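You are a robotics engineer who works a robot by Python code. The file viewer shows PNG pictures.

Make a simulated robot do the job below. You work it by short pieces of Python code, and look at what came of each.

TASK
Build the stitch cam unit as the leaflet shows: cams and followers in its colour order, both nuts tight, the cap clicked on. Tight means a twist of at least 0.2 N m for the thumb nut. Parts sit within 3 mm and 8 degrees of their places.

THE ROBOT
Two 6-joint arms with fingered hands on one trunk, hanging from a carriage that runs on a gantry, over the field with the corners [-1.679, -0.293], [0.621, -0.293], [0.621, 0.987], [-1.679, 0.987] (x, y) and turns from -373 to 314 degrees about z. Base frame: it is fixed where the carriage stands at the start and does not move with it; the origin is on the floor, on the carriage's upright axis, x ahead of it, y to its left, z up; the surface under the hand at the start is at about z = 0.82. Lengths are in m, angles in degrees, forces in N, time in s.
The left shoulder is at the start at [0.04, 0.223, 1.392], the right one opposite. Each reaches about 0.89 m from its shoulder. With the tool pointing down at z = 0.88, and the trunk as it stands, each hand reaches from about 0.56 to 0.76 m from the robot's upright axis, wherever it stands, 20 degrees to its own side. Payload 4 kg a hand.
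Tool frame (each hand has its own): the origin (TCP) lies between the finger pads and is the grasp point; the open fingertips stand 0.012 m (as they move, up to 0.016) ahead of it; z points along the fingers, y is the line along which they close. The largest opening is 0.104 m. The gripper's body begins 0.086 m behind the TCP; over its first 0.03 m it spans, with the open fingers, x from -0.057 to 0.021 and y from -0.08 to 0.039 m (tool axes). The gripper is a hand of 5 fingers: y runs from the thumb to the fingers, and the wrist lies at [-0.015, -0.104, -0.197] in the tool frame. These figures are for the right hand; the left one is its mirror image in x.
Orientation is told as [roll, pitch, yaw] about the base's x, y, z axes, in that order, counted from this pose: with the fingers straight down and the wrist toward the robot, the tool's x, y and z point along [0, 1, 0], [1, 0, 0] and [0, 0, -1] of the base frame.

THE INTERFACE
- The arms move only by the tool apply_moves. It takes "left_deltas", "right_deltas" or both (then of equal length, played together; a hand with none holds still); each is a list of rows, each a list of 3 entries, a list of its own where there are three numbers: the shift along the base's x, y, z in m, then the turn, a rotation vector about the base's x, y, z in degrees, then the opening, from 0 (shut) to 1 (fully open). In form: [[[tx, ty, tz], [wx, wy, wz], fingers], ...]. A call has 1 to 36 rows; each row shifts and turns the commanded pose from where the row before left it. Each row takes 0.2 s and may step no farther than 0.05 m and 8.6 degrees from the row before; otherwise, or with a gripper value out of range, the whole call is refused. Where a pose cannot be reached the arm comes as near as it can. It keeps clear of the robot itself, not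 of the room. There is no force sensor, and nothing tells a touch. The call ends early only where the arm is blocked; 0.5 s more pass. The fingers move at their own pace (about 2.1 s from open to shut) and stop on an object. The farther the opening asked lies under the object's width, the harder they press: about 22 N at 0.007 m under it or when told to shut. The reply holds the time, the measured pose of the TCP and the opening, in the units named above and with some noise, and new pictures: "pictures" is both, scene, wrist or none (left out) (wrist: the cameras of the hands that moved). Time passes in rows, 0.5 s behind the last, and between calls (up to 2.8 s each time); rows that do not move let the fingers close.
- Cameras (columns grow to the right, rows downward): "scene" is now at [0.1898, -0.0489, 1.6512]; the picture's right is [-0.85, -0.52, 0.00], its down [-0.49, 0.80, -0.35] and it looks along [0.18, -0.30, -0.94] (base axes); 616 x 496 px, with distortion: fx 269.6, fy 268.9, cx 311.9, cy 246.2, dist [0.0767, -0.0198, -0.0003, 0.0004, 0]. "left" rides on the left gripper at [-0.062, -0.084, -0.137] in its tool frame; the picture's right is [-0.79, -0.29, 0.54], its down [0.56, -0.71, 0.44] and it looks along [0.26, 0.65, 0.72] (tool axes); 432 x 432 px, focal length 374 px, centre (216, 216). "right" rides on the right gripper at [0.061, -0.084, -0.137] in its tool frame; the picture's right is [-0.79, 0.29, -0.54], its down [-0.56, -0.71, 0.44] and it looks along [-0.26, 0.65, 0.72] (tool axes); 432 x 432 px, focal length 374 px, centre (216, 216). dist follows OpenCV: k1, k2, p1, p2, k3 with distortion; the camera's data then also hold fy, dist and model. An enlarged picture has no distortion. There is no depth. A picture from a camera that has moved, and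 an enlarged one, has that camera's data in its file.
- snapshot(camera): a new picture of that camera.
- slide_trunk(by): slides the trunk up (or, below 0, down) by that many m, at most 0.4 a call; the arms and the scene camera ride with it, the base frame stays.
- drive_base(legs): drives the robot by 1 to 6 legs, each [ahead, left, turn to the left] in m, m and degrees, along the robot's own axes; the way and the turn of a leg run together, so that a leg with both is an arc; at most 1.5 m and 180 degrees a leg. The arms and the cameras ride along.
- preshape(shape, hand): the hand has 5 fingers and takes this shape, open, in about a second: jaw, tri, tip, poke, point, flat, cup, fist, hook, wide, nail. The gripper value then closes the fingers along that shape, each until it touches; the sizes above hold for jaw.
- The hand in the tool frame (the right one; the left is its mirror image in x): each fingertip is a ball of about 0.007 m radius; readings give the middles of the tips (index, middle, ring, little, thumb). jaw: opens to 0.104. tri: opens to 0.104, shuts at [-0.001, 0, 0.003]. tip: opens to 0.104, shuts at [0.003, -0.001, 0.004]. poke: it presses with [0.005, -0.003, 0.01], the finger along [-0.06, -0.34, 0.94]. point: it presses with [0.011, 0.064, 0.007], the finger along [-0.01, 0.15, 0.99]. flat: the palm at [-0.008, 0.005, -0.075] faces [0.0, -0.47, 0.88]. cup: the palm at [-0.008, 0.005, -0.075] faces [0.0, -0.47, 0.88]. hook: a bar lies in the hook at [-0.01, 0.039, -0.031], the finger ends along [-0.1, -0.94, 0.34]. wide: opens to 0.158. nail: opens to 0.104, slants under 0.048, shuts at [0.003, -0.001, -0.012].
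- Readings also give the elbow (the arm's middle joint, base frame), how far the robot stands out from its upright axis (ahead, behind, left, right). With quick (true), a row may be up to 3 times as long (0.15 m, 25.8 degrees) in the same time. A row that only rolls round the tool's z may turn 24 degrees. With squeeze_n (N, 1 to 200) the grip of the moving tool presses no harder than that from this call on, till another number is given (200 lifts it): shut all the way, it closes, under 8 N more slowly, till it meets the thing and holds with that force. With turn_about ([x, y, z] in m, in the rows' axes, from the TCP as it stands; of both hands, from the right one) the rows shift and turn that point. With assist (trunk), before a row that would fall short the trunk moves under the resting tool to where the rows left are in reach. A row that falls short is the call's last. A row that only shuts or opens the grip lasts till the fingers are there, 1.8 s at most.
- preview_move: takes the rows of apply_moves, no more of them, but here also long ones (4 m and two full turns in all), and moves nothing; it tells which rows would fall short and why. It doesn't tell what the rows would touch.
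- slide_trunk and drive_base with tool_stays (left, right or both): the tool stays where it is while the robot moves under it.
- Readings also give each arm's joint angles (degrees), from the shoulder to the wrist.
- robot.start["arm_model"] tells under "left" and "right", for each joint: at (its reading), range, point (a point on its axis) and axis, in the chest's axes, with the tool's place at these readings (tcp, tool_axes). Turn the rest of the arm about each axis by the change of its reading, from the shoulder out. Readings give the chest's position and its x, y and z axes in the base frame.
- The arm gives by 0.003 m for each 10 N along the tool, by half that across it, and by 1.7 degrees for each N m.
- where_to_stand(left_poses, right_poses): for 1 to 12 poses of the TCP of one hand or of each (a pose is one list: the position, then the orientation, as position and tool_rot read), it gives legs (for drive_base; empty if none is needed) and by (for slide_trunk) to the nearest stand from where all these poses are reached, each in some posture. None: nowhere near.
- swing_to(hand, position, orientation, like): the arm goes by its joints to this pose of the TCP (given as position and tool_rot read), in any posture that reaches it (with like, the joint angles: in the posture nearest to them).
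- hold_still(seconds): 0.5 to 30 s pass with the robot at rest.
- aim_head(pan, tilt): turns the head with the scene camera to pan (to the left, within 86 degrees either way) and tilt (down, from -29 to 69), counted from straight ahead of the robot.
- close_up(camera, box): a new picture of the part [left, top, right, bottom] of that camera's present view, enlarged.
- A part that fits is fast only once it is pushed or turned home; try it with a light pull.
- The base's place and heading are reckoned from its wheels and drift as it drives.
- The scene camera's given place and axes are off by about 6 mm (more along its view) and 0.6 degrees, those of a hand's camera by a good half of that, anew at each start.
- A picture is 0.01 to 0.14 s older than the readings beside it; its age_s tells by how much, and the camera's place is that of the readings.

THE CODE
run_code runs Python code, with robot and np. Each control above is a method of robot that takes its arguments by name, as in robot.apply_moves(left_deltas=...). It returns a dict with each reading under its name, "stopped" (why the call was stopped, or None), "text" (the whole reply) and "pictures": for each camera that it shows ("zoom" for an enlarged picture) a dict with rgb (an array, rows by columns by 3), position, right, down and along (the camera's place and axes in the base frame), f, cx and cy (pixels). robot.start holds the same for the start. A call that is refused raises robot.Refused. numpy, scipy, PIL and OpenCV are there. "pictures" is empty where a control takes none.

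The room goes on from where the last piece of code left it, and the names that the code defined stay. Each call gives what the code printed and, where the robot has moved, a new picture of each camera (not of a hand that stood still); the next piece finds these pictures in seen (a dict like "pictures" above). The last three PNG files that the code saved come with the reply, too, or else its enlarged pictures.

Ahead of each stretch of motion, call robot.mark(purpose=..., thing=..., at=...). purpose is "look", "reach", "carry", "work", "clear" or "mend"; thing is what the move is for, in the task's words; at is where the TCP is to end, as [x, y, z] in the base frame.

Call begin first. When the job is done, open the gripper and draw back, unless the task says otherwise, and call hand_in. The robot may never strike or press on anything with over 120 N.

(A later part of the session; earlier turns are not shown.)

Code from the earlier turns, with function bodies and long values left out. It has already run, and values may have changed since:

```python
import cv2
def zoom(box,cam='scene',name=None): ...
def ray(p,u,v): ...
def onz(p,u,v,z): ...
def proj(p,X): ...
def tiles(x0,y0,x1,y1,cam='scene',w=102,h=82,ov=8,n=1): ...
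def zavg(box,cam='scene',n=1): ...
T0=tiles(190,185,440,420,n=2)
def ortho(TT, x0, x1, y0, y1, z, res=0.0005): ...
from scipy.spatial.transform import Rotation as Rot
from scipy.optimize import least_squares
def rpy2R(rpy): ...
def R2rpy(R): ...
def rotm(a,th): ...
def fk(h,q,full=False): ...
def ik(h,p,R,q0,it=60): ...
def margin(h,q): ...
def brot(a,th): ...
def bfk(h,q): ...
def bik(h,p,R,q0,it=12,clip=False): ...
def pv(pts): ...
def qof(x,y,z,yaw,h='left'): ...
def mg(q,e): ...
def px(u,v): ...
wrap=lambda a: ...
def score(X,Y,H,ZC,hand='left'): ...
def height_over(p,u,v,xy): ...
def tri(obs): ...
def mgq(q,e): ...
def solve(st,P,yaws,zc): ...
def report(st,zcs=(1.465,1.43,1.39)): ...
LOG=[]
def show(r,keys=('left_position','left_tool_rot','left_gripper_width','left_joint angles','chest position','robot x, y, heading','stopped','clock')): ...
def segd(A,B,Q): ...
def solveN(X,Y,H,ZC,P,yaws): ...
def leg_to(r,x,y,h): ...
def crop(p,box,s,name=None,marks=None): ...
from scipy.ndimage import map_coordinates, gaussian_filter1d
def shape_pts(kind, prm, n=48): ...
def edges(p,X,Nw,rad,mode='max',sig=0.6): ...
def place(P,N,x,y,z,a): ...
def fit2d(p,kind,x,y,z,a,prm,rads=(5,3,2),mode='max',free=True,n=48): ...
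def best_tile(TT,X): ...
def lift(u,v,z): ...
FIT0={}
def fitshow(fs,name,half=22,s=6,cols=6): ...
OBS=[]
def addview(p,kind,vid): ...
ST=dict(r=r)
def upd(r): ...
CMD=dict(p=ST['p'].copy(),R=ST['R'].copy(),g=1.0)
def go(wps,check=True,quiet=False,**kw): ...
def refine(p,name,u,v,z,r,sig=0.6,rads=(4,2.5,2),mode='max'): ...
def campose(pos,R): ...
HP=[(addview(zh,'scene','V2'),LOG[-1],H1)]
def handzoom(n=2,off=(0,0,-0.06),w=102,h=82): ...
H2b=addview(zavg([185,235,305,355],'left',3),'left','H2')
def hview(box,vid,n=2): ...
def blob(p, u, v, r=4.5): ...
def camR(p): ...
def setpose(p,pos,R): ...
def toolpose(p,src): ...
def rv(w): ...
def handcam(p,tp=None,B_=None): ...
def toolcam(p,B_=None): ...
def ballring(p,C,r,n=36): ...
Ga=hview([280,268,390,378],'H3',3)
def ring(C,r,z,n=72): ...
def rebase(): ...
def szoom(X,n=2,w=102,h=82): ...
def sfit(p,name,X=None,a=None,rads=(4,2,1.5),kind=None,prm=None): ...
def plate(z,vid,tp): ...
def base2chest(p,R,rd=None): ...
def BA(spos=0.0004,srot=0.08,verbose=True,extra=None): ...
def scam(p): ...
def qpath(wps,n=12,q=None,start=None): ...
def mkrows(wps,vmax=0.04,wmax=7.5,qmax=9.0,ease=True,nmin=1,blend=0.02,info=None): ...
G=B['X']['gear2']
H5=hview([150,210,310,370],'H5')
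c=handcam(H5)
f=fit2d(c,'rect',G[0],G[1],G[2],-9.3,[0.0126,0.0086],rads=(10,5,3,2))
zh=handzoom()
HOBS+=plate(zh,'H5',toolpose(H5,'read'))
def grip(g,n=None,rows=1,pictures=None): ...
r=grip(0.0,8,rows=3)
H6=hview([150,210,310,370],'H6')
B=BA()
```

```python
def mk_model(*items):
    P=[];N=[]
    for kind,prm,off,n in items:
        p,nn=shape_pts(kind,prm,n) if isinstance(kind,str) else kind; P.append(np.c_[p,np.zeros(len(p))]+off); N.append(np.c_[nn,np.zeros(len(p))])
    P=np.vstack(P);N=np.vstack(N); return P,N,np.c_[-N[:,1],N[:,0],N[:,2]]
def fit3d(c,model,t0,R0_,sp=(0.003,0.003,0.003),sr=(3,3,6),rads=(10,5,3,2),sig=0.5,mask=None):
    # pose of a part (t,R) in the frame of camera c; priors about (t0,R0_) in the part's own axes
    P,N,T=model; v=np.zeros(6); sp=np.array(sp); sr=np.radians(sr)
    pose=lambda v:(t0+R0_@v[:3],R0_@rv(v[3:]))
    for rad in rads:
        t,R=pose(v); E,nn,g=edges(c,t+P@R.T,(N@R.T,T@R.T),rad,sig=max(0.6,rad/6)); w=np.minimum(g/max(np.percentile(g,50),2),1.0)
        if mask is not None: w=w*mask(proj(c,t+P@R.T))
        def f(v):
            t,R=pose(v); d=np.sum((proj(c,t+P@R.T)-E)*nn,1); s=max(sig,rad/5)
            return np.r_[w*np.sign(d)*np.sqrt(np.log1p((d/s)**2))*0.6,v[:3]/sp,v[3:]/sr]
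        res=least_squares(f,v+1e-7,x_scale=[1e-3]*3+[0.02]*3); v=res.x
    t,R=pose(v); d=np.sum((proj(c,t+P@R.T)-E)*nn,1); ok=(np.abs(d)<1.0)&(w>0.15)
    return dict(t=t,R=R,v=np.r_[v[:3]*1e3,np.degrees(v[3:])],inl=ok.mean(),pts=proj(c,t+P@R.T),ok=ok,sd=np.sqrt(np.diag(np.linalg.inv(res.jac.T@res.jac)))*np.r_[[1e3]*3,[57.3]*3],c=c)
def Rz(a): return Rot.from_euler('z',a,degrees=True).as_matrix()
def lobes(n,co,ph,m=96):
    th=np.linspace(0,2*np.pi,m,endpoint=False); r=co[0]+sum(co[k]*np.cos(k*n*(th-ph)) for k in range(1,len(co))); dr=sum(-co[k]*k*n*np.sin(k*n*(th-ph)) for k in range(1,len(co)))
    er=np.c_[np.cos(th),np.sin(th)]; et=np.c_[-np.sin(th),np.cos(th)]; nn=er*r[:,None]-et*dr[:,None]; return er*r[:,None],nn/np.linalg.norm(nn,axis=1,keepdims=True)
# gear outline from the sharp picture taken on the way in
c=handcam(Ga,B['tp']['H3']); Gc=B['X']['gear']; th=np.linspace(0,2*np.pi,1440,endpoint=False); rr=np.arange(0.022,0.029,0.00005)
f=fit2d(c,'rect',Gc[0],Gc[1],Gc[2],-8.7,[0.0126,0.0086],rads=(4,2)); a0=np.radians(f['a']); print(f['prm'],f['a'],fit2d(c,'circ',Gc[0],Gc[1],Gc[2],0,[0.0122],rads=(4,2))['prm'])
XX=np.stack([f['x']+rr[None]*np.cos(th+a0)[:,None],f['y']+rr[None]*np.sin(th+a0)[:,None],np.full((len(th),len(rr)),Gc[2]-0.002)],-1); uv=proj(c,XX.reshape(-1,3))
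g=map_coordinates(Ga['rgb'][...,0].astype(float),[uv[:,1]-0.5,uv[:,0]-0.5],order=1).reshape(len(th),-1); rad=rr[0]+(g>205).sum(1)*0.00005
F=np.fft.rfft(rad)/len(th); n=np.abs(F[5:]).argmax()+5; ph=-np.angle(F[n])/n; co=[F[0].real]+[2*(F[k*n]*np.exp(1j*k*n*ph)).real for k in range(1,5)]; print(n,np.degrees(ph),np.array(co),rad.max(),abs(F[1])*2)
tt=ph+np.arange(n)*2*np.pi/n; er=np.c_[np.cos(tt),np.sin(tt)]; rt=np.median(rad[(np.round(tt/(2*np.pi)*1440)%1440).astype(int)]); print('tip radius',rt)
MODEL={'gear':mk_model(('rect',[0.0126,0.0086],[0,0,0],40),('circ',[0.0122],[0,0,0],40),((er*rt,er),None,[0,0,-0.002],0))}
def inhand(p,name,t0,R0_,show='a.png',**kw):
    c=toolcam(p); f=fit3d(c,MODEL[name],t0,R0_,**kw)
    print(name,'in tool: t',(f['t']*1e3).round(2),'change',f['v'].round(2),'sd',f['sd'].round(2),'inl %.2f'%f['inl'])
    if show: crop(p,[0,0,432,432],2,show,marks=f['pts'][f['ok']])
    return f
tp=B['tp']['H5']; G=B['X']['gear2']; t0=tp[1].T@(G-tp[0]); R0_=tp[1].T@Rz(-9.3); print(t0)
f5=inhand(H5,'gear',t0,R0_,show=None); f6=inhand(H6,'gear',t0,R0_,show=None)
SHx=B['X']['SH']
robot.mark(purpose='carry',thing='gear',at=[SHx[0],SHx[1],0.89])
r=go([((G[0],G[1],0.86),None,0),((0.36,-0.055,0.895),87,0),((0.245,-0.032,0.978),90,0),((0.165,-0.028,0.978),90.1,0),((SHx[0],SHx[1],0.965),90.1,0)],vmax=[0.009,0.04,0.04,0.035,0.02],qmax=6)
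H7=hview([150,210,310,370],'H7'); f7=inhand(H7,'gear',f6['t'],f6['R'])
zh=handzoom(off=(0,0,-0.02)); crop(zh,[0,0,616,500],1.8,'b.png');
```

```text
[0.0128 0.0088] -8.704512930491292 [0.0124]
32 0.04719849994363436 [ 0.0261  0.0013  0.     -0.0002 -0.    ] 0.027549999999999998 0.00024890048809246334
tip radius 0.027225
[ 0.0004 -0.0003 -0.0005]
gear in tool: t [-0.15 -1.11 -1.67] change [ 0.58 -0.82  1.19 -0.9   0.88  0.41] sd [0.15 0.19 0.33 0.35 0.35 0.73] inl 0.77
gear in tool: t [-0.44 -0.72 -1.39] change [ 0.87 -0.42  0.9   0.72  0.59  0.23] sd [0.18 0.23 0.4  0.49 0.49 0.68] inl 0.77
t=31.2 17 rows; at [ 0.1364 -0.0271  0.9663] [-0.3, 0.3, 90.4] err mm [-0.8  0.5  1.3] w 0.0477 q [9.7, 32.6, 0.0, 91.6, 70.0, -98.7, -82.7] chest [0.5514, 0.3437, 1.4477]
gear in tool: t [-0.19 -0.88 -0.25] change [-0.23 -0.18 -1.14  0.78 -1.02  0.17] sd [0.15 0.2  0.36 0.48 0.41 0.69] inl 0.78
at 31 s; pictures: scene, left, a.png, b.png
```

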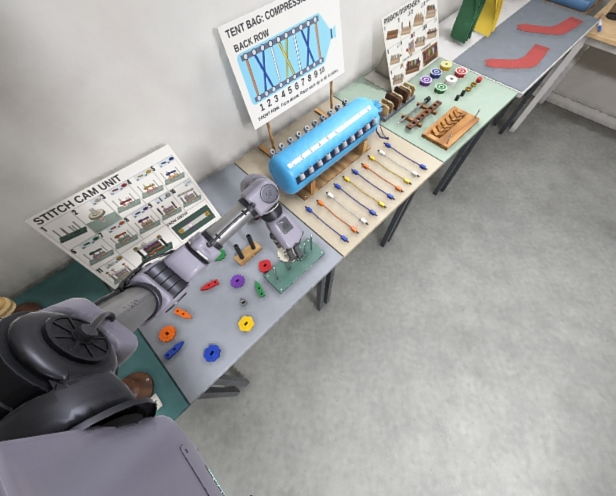

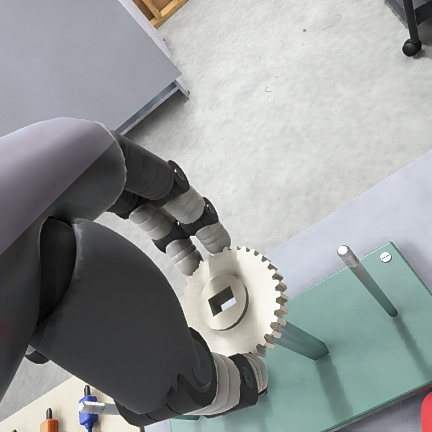

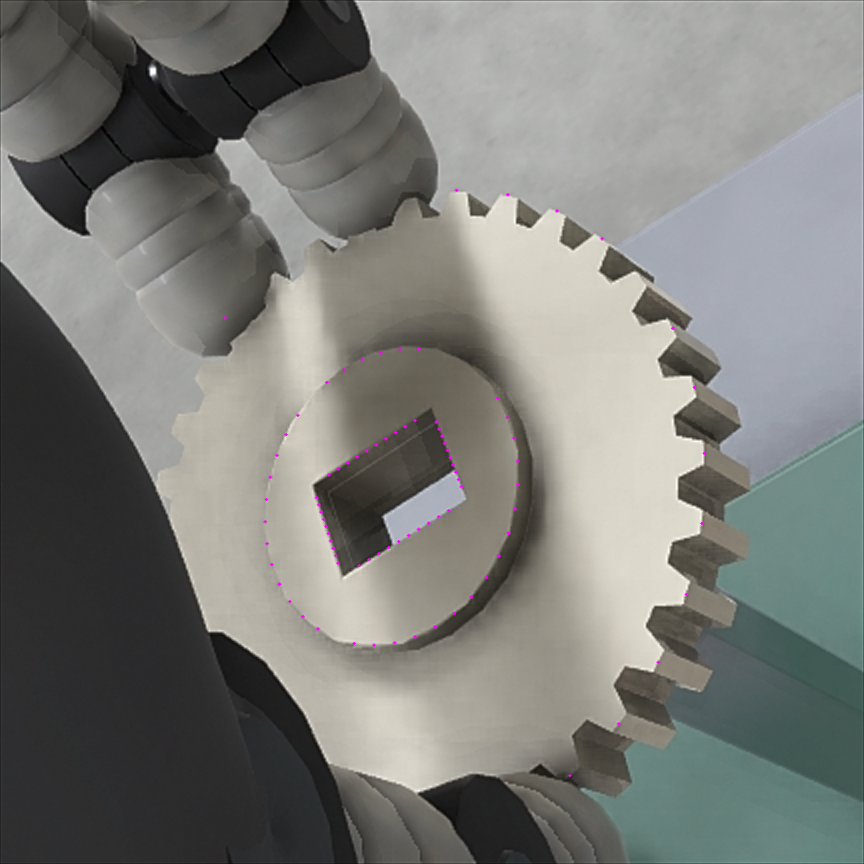

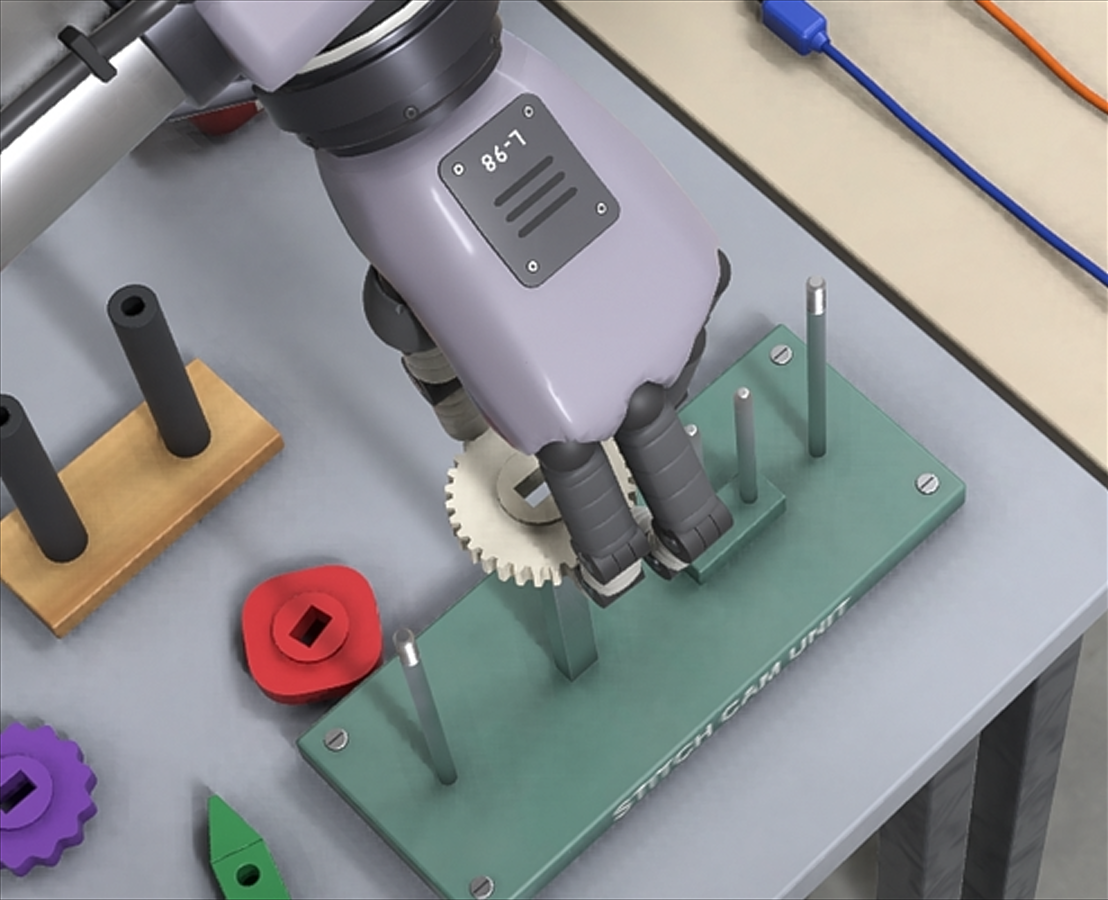

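```python
MODEL['gear']=mk_model(('rect',[0.01275,0.00875],[0,0,0],40),('circ',[0.01238],[0,0,0],40),((er*rt,er),None,[0,0,-0.002],0))
f5=inhand(H5,'gear',t0,R0_,show=None); f7=inhand(H7,'gear',f6['t'],f6['R'],show=None)
FR={'sA':0.0035,'sB':0.0035,'sC':0.0035,'sD':0.0035,'P1':0.0021,'P2':0.0021,'F1':0.0016,'F2':0.0016}
NV=[10]
def newvid(): NV[0]+=1; return 'H%d'%NV[0]
def hfeat(names,vid,tp=None,show='c.png',add=True):
    # zoom the hand camera on known round features and fit them
    tp=tp or (ST['p'],ST['R']); c0=handcam(dict(f=374.4,cx=216,cy=216),tp); fs=[]; out=[]
    for n in names:
        X=B['X'][n]; u,v=proj(c0,X)
        if not(4<u<428 and 4<v<428): continue
        x0=int(np.clip(u-54,0,324)); y0=int(np.clip(v-54,0,324)); p=hview([x0,y0,x0+108,y0+108],vid); c=handcam(p,tp); best=None
        s=c['f']/np.linalg.norm(X-c['position'])*1e-3   # px per mm
        # coarse search for the round outline, then the fine fit
        P,N=shape_pts('circ',[FR[n]],24); gr=cv2.GaussianBlur(p['rgb'].astype(np.float32).mean(2),(0,0),1.0)
        uin=proj(c,np.c_[P*0.72,np.zeros(24)]+X); uout=proj(c,np.c_[P*1.25,np.zeros(24)]+X); R_=int(2.2*s); sc={}
        for du in range(-R_,R_+1):
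            for dv in range(-R_,R_+1):
                a=map_coordinates(gr,[uin[:,1]+dv-0.5,uin[:,0]+du-0.5],order=1,mode='nearest'); b=map_coordinates(gr,[uout[:,1]+dv-0.5,uout[:,0]+du-0.5],order=1,mode='nearest')
                sc[du,dv]=np.sqrt(np.abs(a-b)).mean()-0.5*np.sqrt(a.std())
        du,dv=max(sc,key=sc.get); X1=onz(c,*(proj(c,X)+[du,dv]),X[2])
        f=fit2d(c,'circ',X1[0],X1[1],X[2],0,[FR[n]],rads=(0.45*s,0.3*s)); f['p']=c; f['kind']='circ'; fs.append(f)
        good=f['inl']>0.6 and abs(f['prm'][0]-FR[n])<0.00025
        print(' ',n,'off mm',((np.array([f['x'],f['y']])-X[:2])*1e3).round(2),'r %.2f inl %.2f'%(f['prm'][0]*1e3,f['inl']),'' if good else 'REJECTED')
        if good: out.append((p,n,f['uv'][0],f['uv'][1],1.0))
    if show and fs: fitshow(fs,show,36,3,len(fs))
    return out
ob=hfeat(['P1','P2','sB','sA'],'H7'); OBS+=ob
HP.append((zh,LOG[-1],H7)); HOBS+=plate(zh,'H7',toolpose(H7,'read'))
for k in ('sA','sC','sD','cred'):
    f=sfit(zh,k,rads=(2.5,2,1.5)); print(k,((f['X']-B['X'][k])*1e3).round(2),'%.2f'%f['inl']); OBS.append((zh,k,f['uv'][0],f['uv'][1],0.5))
B=BA()
def hole_now(f,tp):
    t=tp[0]+tp[1]@f['t']; R=tp[1]@f['R']; return t,R
t,R=hole_now(f7,B['tp']['H7']); print('bore top',t,'vs shaft',(t-B['X']['SH'])*1e3,'rpy',Rot.from_matrix(R).as_euler('xyz',degrees=True)); d=B['X']['sA']+B['X']['sB']-B['X']['sC']-B['X']['sD']; print('plate angle',np.degrees(np.arctan2(d[1],d[0])))
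```

```text
gear in tool: t [ 0.21 -0.57 -0.88] change [ 0.22 -0.28  0.4  -0.97  0.01  0.16] sd [0.15 0.2  0.34 0.28 0.3  0.67] inl 0.82
gear in tool: t [-0.07 -0.67  0.06] change [-0.36  0.03 -1.45  0.07 -1.27  0.28] sd [0.15 0.21 0.37 0.45 0.34 0.66] inl 0.76
  P1 off mm [-1.79  0.8 ] r 2.01 inl 1.00 
  P2 off mm [-2.69  0.92] r 2.03 inl 1.00 
  sB off mm [-1.51  0.74] r 3.38 inl 0.71 
[-3.8   1.88] [-3.84  2.04] [-3.68  1.94] [-3.71  2.13] 
sA [ 0.03 -0.63  0.  ] 0.90
sC [ 0.04 -0.56  0.  ] 1.00
sD [-0.04 -0.52  0.  ] 1.00
cred [ 0.03 -0.53  0.  ] 1.00
cost 19.2 ms [ 3.9571  2.0106 -5.6729] [-0.0525  0.0767  0.5814] mh [-1.8058  4.4513  0.2752] [ 0.0649  0.216  -0.1753] sd mh [0.7983 0.8673 2.6296]
  H1 [-0.08  0.07  0.14] [-0.011 -0.037  0.001]
  H2 [-0.75 -0.02 -0.04] [-0.034  0.077  0.017]
  H3 [0.86 0.23 0.14] [ 0.023 -0.076 -0.032]
  H4 [-0.01 -0.05  0.04] [0.007 0.041 0.03 ]
  H5 [-0.82 -0.09  0.14] [ 0.008 -0.015 -0.003]
  H7 [ 1.01 -0.21 -0.57] [-0.002 -0.001  0.003]
   {'gear2': [0.4926, -0.0712, 0.8314], 'SH': [0.1371, -0.0265, 0.9426], 'F1': [0.0809, -0.0264, 0.9222], 'F2': [0.0589, -0.0264, 0.9172], 'P1': [0.1932, -0.0264, 0.9466], 'P2': [0.0269, -0.0266, 0.9467], 'sA': [0.21, -0.0614, 0.8354]} sd SH [0.8915 0.9167 2.6688]
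bore top [ 0.1375 -0.028   0.9657] vs shaft [ 0.3997 -1.4589 23.1041] rpy [ 0.3895 -0.6809  0.3051]
plate angle 0.013038718910882098
at 31 s; pictures: c.png
```

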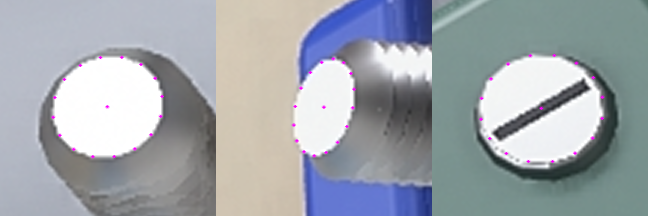

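```python
fsx=fit3d(scam(zh),MODEL['gear'],t,R,sp=(0.002,0.002,0.0004),sr=(0.5,0.5,1),rads=(3,2,1.5)); print('scene check',fsx['v'].round(2),fsx['inl'])
c=handcam(H2b,B['tp']['H2']); SHx=B['X']['SH']
for nm,(u,v) in dict(shoulder=((857+940)/2,(305+201)/2),step=(839,203),chamfer_end=((860+977)/2,(342+202)/2)).items(): print(nm,height_over(c,u/2.5,v/2.5,SHx[:2]))
def shift(d,w=(0,0,0)): return CMD['p']+np.array(d,float),rv(np.radians(w))@CMD['R']
p1,R1=shift([-0.0004,0.0015,-0.008],[-0.3,0.4,-0.3]); p2=p1+[0,0,-0.020]
r=go([(p1,R1,0),(p2,R1,0)],vmax=0.008,ease=False)
H8=hview([150,210,310,370],'H8'); f8=inhand(H8,'gear',f7['t'],f7['R'])
```

```text
scene check [ 0.66  1.08 -0.   -0.04  0.01 -0.08] 0.7321428571428571
shoulder [ 0.1372 -0.0265  0.9228]
step [ 0.1372 -0.0264  0.9336]
chamfer_end [ 0.1371 -0.0265  0.9188]
t=32.4 4 rows; at [ 0.1366 -0.025   0.9366] [0.1, 0.6, 89.9] err mm [-0.2  1.1 -0.4] w 0.0477 q [9.9, 29.8, 0.0, 87.3, 66.4, -97.3, -87.2] chest [0.5515, 0.3437, 1.4477]
gear in tool: t [-0.71  0.08  0.14] change [ 0.65  0.75 -0.1  -0.05 -0.08  0.15] sd [0.17 0.22 0.38 0.45 0.36 0.62] inl 0.74
at 32 s; pictures: scene, left, a.png
```

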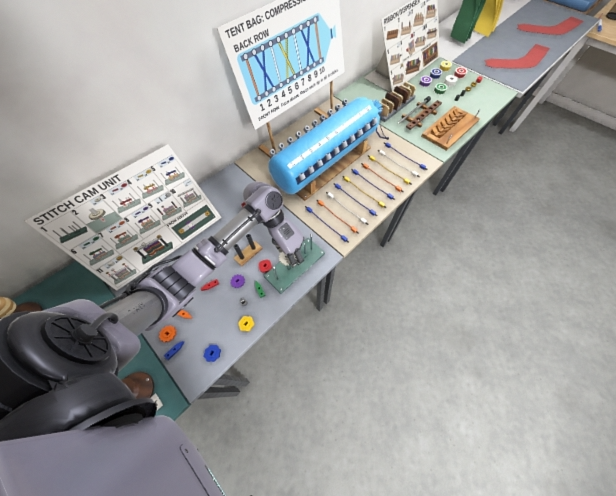

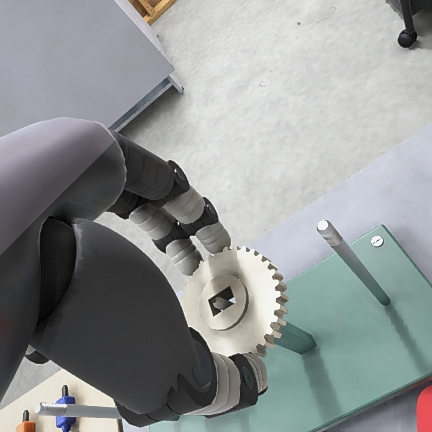

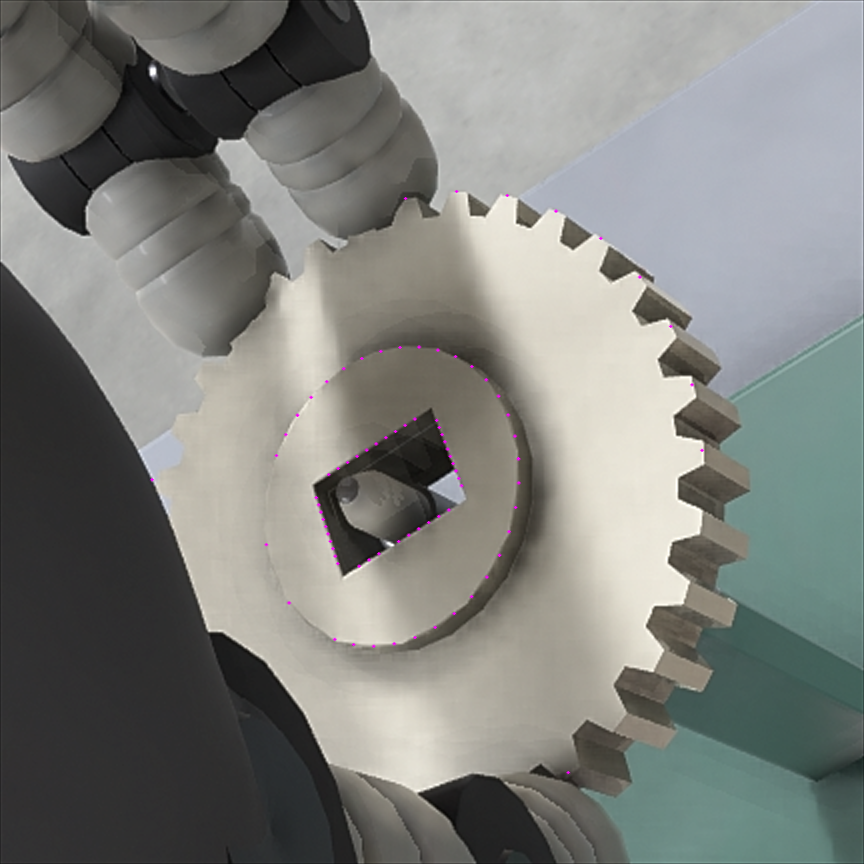

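```python
def locate(vid,names=('P1','P2','sB'),zh=None,show=None):
    # the hand's true pose from known features (hand camera) and the marker plate (head camera)
    ob=hfeat(names,vid,show=show); zh=zh or handzoom(off=(0,0,-0.03),n=1); t0,R0_=ST['p'],ST['R']; c=scam(zh)
    sob=[]
    for k in ('sA','sB','sC','sD'):
        u,v=proj(c,B['X'][k])
        if 12<u<604 and 12<v<488:
            f=sfit(zh,k,rads=(2.5,2,1.5))
            if f['inl']>0.75: sob.append(f['uv']-[u,v])
    dpx=np.median(sob,0) if sob else np.zeros(2); pl=[]
    for i in range(4):
        u,v=proj(c,t0+R0_@B['M'][i])+dpx
        if not(12<u<604 and 12<v<488): continue
        b=blob(zh,u,v,6); b=b and blob(zh,*b)
        if b: pl.append((i,np.array(b)-dpx))
    def f(x):
        tp=(t0+x[:3],rv(x[3:])@R0_); r=[x[:3]/0.001,x[3:]/np.radians(0.1)]
        for p,n,u,v,s in ob: r.append((proj(handcam(p,tp),B['X'][n])-[u,v])/1.5)
        for i,b in pl: r.append((proj(c,tp[0]+tp[1]@B['M'][i])-b)/0.5)
        return np.concatenate(r)
    res=least_squares(f,np.zeros(6),x_scale=1e-3,loss='soft_l1'); x=res.x
    print('  true-read mm',(x[:3]*1e3).round(2),np.degrees(x[3:]).round(2),'n',len(ob),len(pl),'scene shift px',dpx.round(1),'max res %.1f'%np.abs(res.fun[6:]).max())
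    ST['zh']=zh; ST['ob']=ob; ST['dpx']=dpx
    return t0+x[:3],rv(x[3:])@R0_
tp=locate('H8'); t,R=hole_now(f8,tp); print('bore vs shaft',((t-SHx)*1e3).round(2),Rot.from_matrix(R).as_euler('xyz',degrees=True))
c=handcam(H8,tp); print('tip seen at',(onz(c,347/2,489/2,SHx[2])-SHx)*1e3)
```

```text
P1 off mm [-0.62  0.05] r 1.99 inl 1.00 
  P2 off mm [0.71 0.03] r 1.98 inl 1.00 
  sB off mm [-0.89  0.43] r 3.42 inl 0.88 
  true-read mm [ 0.62 -0.66  1.01] [-0.08 -0.06 -0.03] n 3 4 scene shift px [-0.4  0. ] max res 0.6
bore vs shaft [ 0.86  0.93 -5.11] [-0.0395 -0.4202 -0.0805]
tip seen at [-0.0777  0.1978  0.    ]
at 32 s; pictures: 189_zoom.png, 190_zoom.png, 191_zoom.png
```

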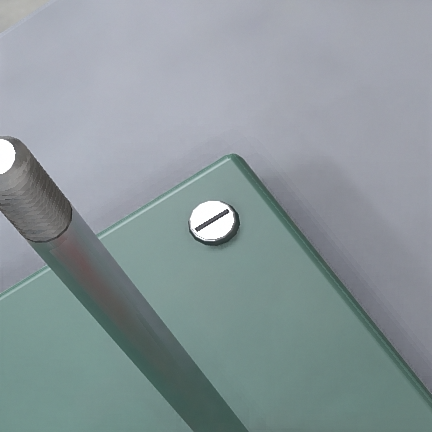

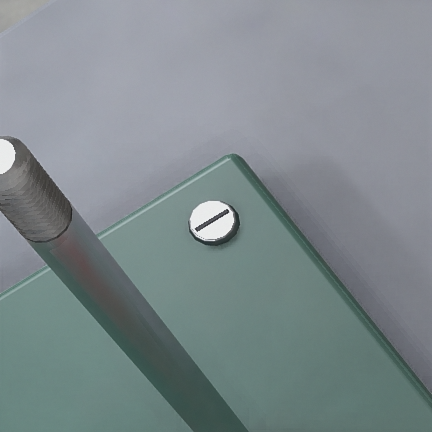

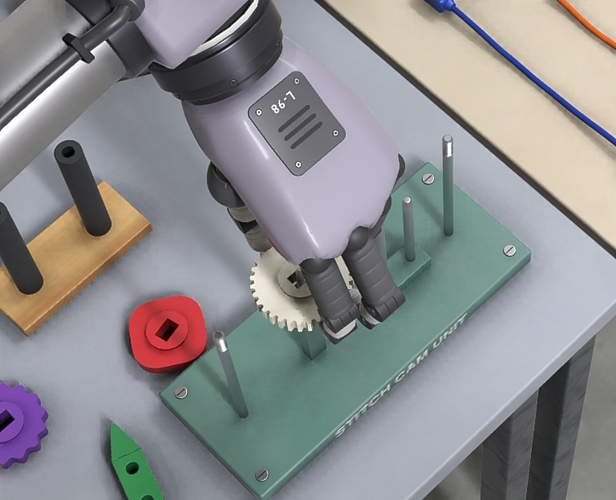

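```python
p1,R1=shift([-0.0009,-0.0009,-0.003]); p2=p1+[0,0,-0.015]; p3=np.r_[p1[:2],0.879]
r=go([(p1,R1,0),(p2,R1,0),(p3,R1,0)],vmax=[0.004,0.006,0.012],ease=False,blend=0.001)
H9=hview([150,210,310,370],'H9'); f9=inhand(H9,'gear',f8['t'],f8['R'])
zh=handzoom(off=(0,0,-0.02),n=1); crop(zh,[100,80,550,450],2,'b.png');
```

```text
t=34.3 7 rows; at [ 0.1371 -0.0264  0.8798] [0.1, 0.6, 89.9] err mm [1.2 0.6 0.8] w 0.0474 q [12.4, 25.4, 0.0, 74.8, 60.9, -93.1, -96.7] chest [0.5514, 0.3437, 1.4477]
gear in tool: t [-0.57 -0.12 -0.54] change [-0.14 -0.19  0.69 -1.18 -0.08 -0.31] sd [0.15 0.19 0.33 0.4  0.41 0.95] inl 0.64
at 34 s; pictures: scene, left, a.png, b.png
```

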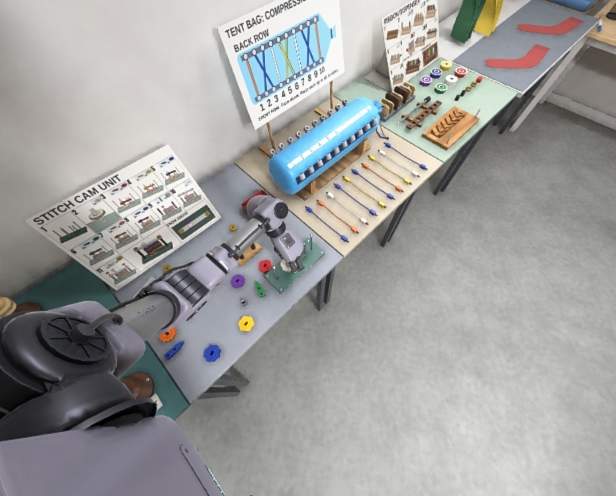

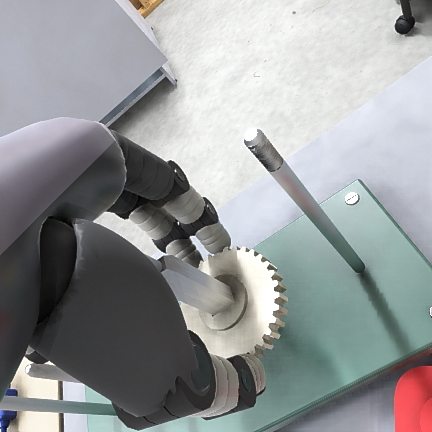

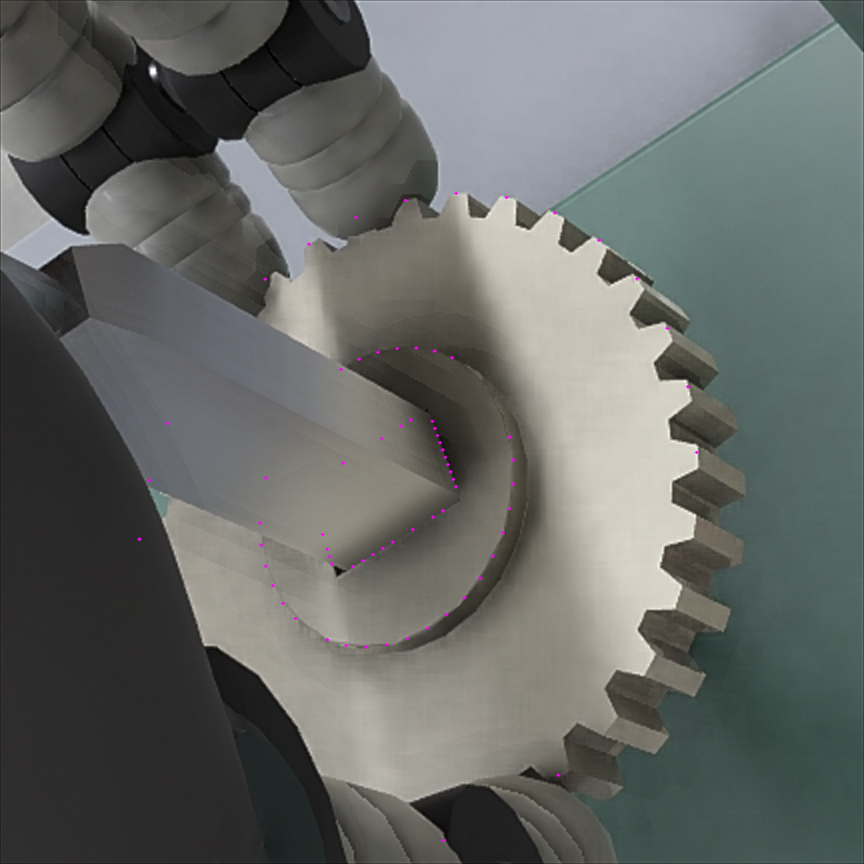

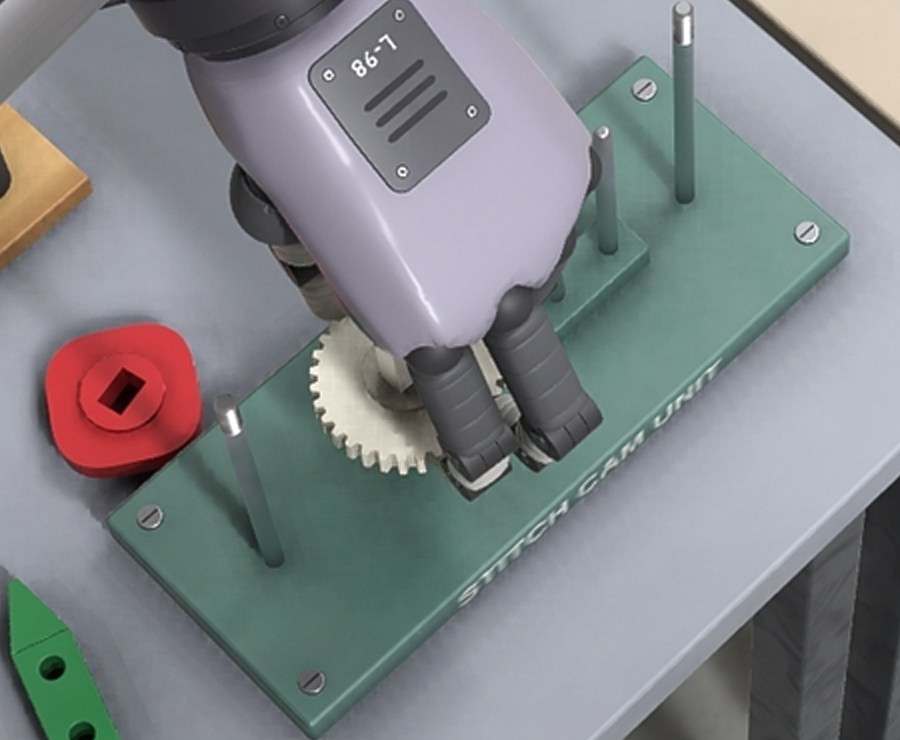

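```python
# outlines of the cams, from the first top view
CAMS={}
for k,n in dict(cred=4,cyel=6,cblue=8,cgreen=10,corange=12,cpurple=14).items():
    f=FIT0[k]; th=np.linspace(0,2*np.pi,720,endpoint=False); rr=np.arange(0.018,0.029,0.0001); a0=np.radians(f['a']); res=0.0001
    O=ortho(T0,f['x']-0.032,f['x']+0.032,f['y']-0.032,f['y']+0.032,f['z']-0.002,res).astype(float)
    u=(0.032-rr[None]*np.cos(th+a0)[:,None])/res; v=(0.032+rr[None]*np.sin(th+a0)[:,None])/res
    pr=np.stack([map_coordinates(O[...,c],[v,u],order=1) for c in range(3)],-1); ref=np.median(pr[:,:10].reshape(-1,3),0); d=np.linalg.norm(pr-ref,axis=2)
    rad=rr[np.argmax(d>0.5*np.median(d[:,-10:]),1)]; F=np.fft.rfft(rad)/len(th); n=np.abs(F[3:30]).argmax()+3; ph=-np.angle(F[n])/n
    co=[F[0].real]+[2*(F[j*n]*np.exp(1j*j*n*ph)).real for j in (1,2)]; CAMS[k]=(n,co,ph); print(k,n,np.degrees(ph).round(1),(np.array(co)*1e3).round(2),'ecc %.2f'%(abs(F[1])*2e3))
robot.mark(purpose='clear',thing='gear',at=[0.137,-0.026,0.97])
r=grip(0.6,rows=2)
C=B['X']['cred']; p0=CMD['p'].copy()
robot.mark(purpose='reach',thing='red cam',at=[C[0],C[1],0.831])
r=go([(np.r_[p0[:2],0.975],90,0.6),((0.165,-0.085,0.975),140,0.56),((C[0],C[1],0.955),164,0.55),((C[0],C[1],0.865),164,0.55)],vmax=[0.03,0.04,0.04,0.03],qmax=7,blend=0.008)
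```

```text
cred 4 0.2 [23.54  1.48 -0.01] ecc 0.04
cyel 6 -0.2 [23.55  1.47 -0.  ] ecc 0.30
cblue 8 0.3 [23.57  1.42 -0.02] ecc 0.36
cgreen 10 0.3 [23.95  1.43 -0.05] ecc 0.45
corange 12 -0.2 [23.63  1.41 -0.01] ecc 0.47
cpurple 14 -0.3 [23.39  1.4   0.02] ecc 0.16
t=35.8 w 0.0629 at [ 0.1375 -0.026   0.8799] [0.1, 0.7, 89.9] tips [[-0.0088, 0.0386, 0.0037], [0.0099, 0.0377, 0.0037], [-0.0003, -0.0395, 0.0031]] None
t=39.8 18 rows; at [ 0.1913 -0.0979  0.8675] [-0.3, 0.3, 163.9] err mm [1.6 1.5 2.5] w 0.0576 q [-19.5, 36.2, 0.0, 97.0, 46.7, -40.8, -19.0] chest [0.5514, 0.3438, 1.4477]
at 40 s; pictures: scene, left
```

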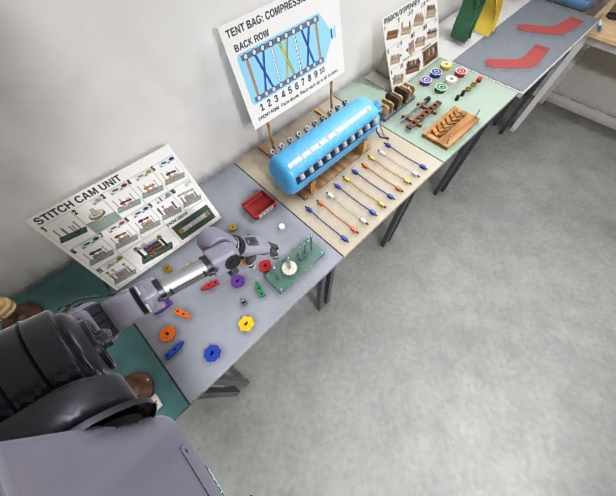

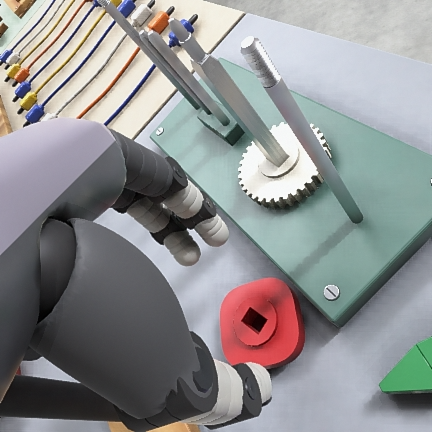

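```python
for k,(n,co,ph) in CAMS.items():
    MODEL[k]=mk_model(('rect',[0.01275,0.00875],[0,0,0],32),('circ',[0.01238],[0,0,0],32),(lobes(n,[0.0237,0.0015],0,96),None,[0,0,-0.002],0))
def fitms(c,model,t0,R0_,span=0.003,step=0.00025,yaws=(0,),**kw):
    # coarse search over shifts in the part's plane by edge strength, then the fine fit
    P,N,T=model; im=c['rgb'].astype(np.float32); s=c['f']/np.linalg.norm(t0-c['position'])*1e-3; sg=max(0.8,0.2*s)
    g=cv2.GaussianBlur(im,(0,0),sg); gx=cv2.Sobel(g,cv2.CV_32F,1,0)/8; gy=cv2.Sobel(g,cv2.CV_32F,0,1)/8; best=(-1,None)
    d=np.arange(-span,span+1e-9,step); DX,DY=[a.ravel() for a in np.meshgrid(d,d)]
    for yw in yaws:
        R=R0_@Rz(yw); X=t0+P@R.T; uv=proj(c,X); tt=proj(c,X+1e-4*T@R.T)-uv; tt/=np.linalg.norm(tt,axis=1,keepdims=True)
        jx=(proj(c,X+1e-4*R0_[:,0])-uv)/1e-4; jy=(proj(c,X+1e-4*R0_[:,1])-uv)/1e-4
        U=(uv[None]+DX[:,None,None]*jx+DY[:,None,None]*jy-0.5).astype(np.float32)
        a=cv2.remap(gx,U[...,0],U[...,1],cv2.INTER_LINEAR)*tt[None,:,1:2]-cv2.remap(gy,U[...,0],U[...,1],cv2.INTER_LINEAR)*tt[None,:,0:1]
        sc=np.sqrt(np.minimum(np.linalg.norm(a,axis=2),25)).mean(1); i=sc.argmax()
        if sc[i]>best[0]: best=(sc[i],t0+R0_@[DX[i],DY[i],0],R)
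    kw.setdefault('rads',(max(2,0.6*s),max(2,0.4*s),2)); f=fit3d(c,model,best[1],best[2],**kw)
    f['v']=np.r_[R0_.T@(f['t']-t0)*1e3,np.degrees(Rot.from_matrix(R0_.T@f['R']).as_rotvec())]; return f
def hbox(X,tp=None,half=80):
    u,v=proj(handcam(dict(f=374.4,cx=216,cy=216),tp or (ST['p'],ST['R'])),X); x0=int(np.clip(u-half,0,432-2*half)); y0=int(np.clip(v-half,0,432-2*half)); return [x0,y0,x0+2*half,y0+2*half]
vid=newvid(); ob=hfeat(['sA','sC','P1','F1','F2'],vid); OBS+=ob
p=hview(hbox(C),vid); f=fitms(handcam(p),MODEL['cred'],C,Rz(13.5),sp=(0.003,0.003,0.0002),sr=(0.2,0.2,5)); print(f['v'],f['inl']); crop(p,[0,0,432,432],2,'a.png',marks=f['pts'][f['ok']])
uv=proj(handcam(p),f['t']); OBS.append((p,'cred',uv[0],uv[1],0.6))
zh=handzoom(off=(0,-0.02,-0.07)); HP.append((zh,LOG[-1],p)); crop(zh,[0,0,616,500],1.5,'b.png')
try: HOBS+=plate(zh,vid,toolpose(p,'read'))
except Exception as e: print(e)
zs=szoom(SHx); f=fit3d(scam(zs),MODEL['gear'],np.r_[SHx[:2],0.844],np.eye(3),sp=(0.0003,0.0003,0.003),sr=(0.3,0.3,2),rads=(3,2,1.5)); print('gear top',f['t'],f['inl'])
```

```text
sA off mm [0.08 0.13] r 3.39 inl 0.88 
  sC off mm [-1.52 -0.31] r 3.48 inl 0.85 
  P1 off mm [-0.83  0.47] r 2.02 inl 1.00 
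  F1 off mm [-2.81  0.54] r 1.60 inl 0.69 
  F2 off mm [-3.29  0.15] r 1.36 inl 0.81 
[ 0.1208  0.08   -0.3051  0.0297 -0.3698  0.0862] 0.8375
[ 1.93 -0.03] [1.54 0.09] [ 1.66 -0.1 ] [1.71 0.13] 
gear top [ 0.1369 -0.0264  0.8455] 0.7053571428571429
at 40 s; pictures: c.png, a.png, b.png
```

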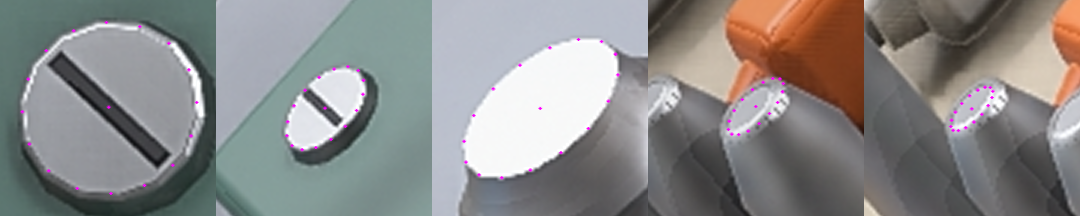

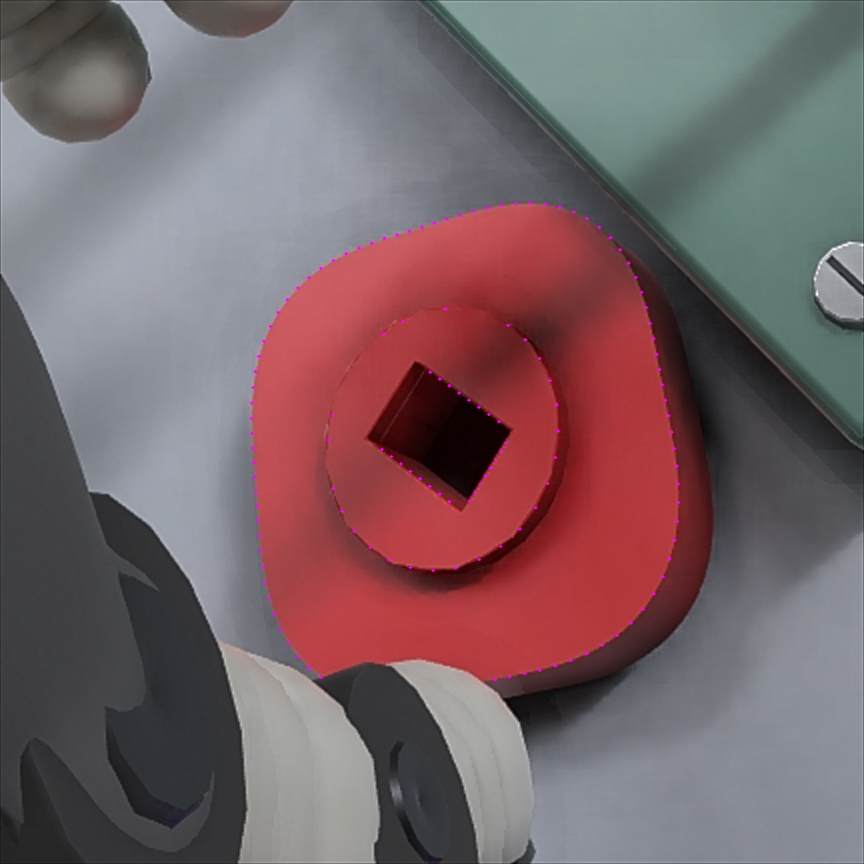

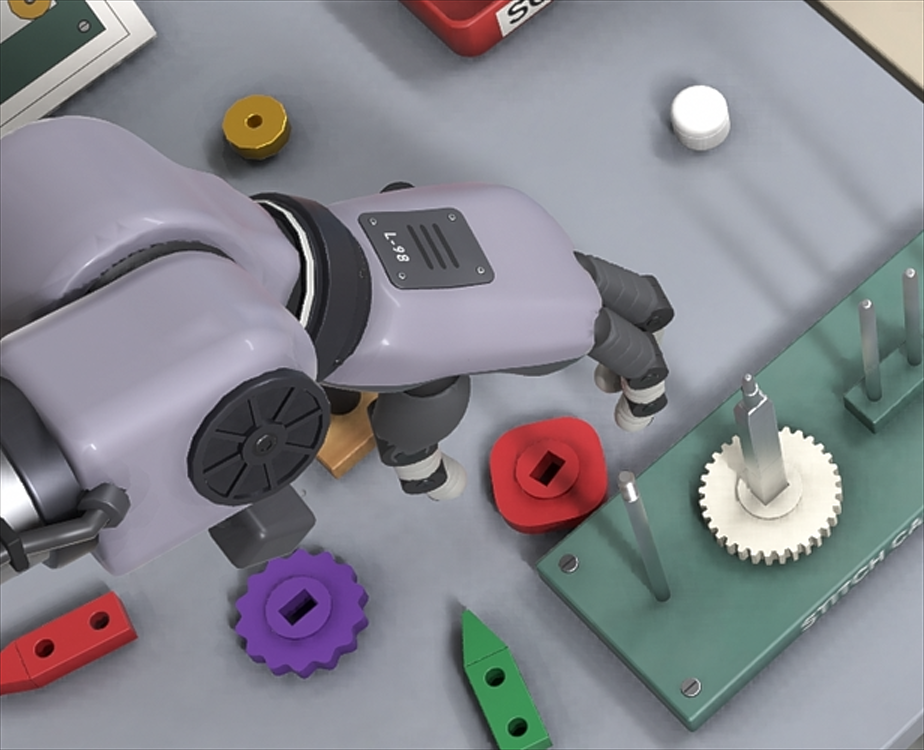

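```python
OBS[:]=[(o[0],o[1],o[2],o[3],3.0) if (o[0]['vid']==vid and o[1] in('F1','F2')) else o for o in OBS]
B=BA(spos=0.0007); C=B['X']['cred']; SHx=B['X']['SH']; tp=B['tp'][vid]; print('true-cmd',(tp[0]-CMD['p'])*1e3,C)
CMD['p']=CMD['p']+np.array([0.0004,0.0008,0.0008])   # bookkeeping only: where the aim really is
e=tp[0]-CMD['p']
r=go([((C[0]-0.6*e[0],C[1]-0.6*e[1]-0.0005,0.8305),163.5,0.55)],vmax=0.012,qmax=4)
r=grip(0.0,8,rows=3)
p=hview([150,210,310,370],newvid()); t0=ST['R'].T@(C-ST['p']); R0_=ST['R'].T@Rz(13.5)
def inhand(p,name,t0,R0_,show='a.png',**kw):
    c=toolcam(p); f=fitms(c,MODEL[name],t0,R0_,**kw)
    print(name,'in tool: t',(f['t']*1e3).round(2),'change',f['v'].round(2),'sd',f['sd'].round(2),'inl %.2f'%f['inl'])
    if show: crop(p,[0,0,432,432],2,show,marks=f['pts'][f['ok']])
    return f
fa=inhand(p,'cred',t0,R0_,yaws=(-6,-3,0,3,6))
```

```text
cost 17.5 ms [ 3.41    1.8357 -4.9365] [-0.0532  0.0851  0.5581] mh [-1.7387  4.6773  0.1266] [ 0.1446  0.2541 -0.1524] sd mh [0.6658 0.7196 2.6145]
  H1 [0.2  0.13 0.35] [ 0.004 -0.023  0.009]
  H11 [-0.43 -0.15 -0.54] [-0.049 -0.052 -0.065]
  H2 [-0.54  0.03  0.04] [-0.009  0.074  0.014]
  H3 [0.87 0.25 0.23] [ 0.015 -0.088 -0.   ]
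  H4 [-0.14 -0.05  0.15] [0.007 0.035 0.026]
  H5 [-1.05 -0.13  0.21] [ 0.004 -0.009 -0.002]
  H7 [ 1.25 -0.3  -0.53] [ 0.02  -0.014  0.026]
   {'gear2': [0.4923, -0.0713, 0.8317], 'SH': [0.1373, -0.0267, 0.943], 'F1': [0.0812, -0.0266, 0.9227], 'F2': [0.0592, -0.0266, 0.9177], 'P1': [0.1933, -0.0266, 0.947], 'P2': [0.0272, -0.0268, 0.9471], 'sA': [0.2101, -0.0616, 0.8358]} sd SH [0.7684 0.7486 2.6561]
true-cmd [1.141  1.3469 1.9633] [ 0.1899 -0.0995  0.8317]
t=41.0 4 rows; at [ 0.1897 -0.1003  0.8327] [-0.3, 0.2, 163.9] err mm [ 0.3 -0.   2.2] w 0.0576 q [-15.9, 32.3, 0.0, 89.3, 48.9, -39.2, -26.7] chest [0.5514, 0.3437, 1.4477]
t=42.9 w 0.0428 at [ 0.1889 -0.1012  0.8322] [-0.3, 0.2, 163.9] tips [[-0.0087, 0.0283, 0.0041], [0.0105, 0.0264, 0.0039], [0.0003, -0.0295, 0.0033]] None
cred in tool: t [-0.68  1.24  1.29] change [-2.07 -0.25 -0.75 -0.46 -0.51 -0.28] sd [0.21 0.03 0.31 0.22 0.28 0.36] inl 0.64
at 43 s; pictures: scene, left, a.png
```

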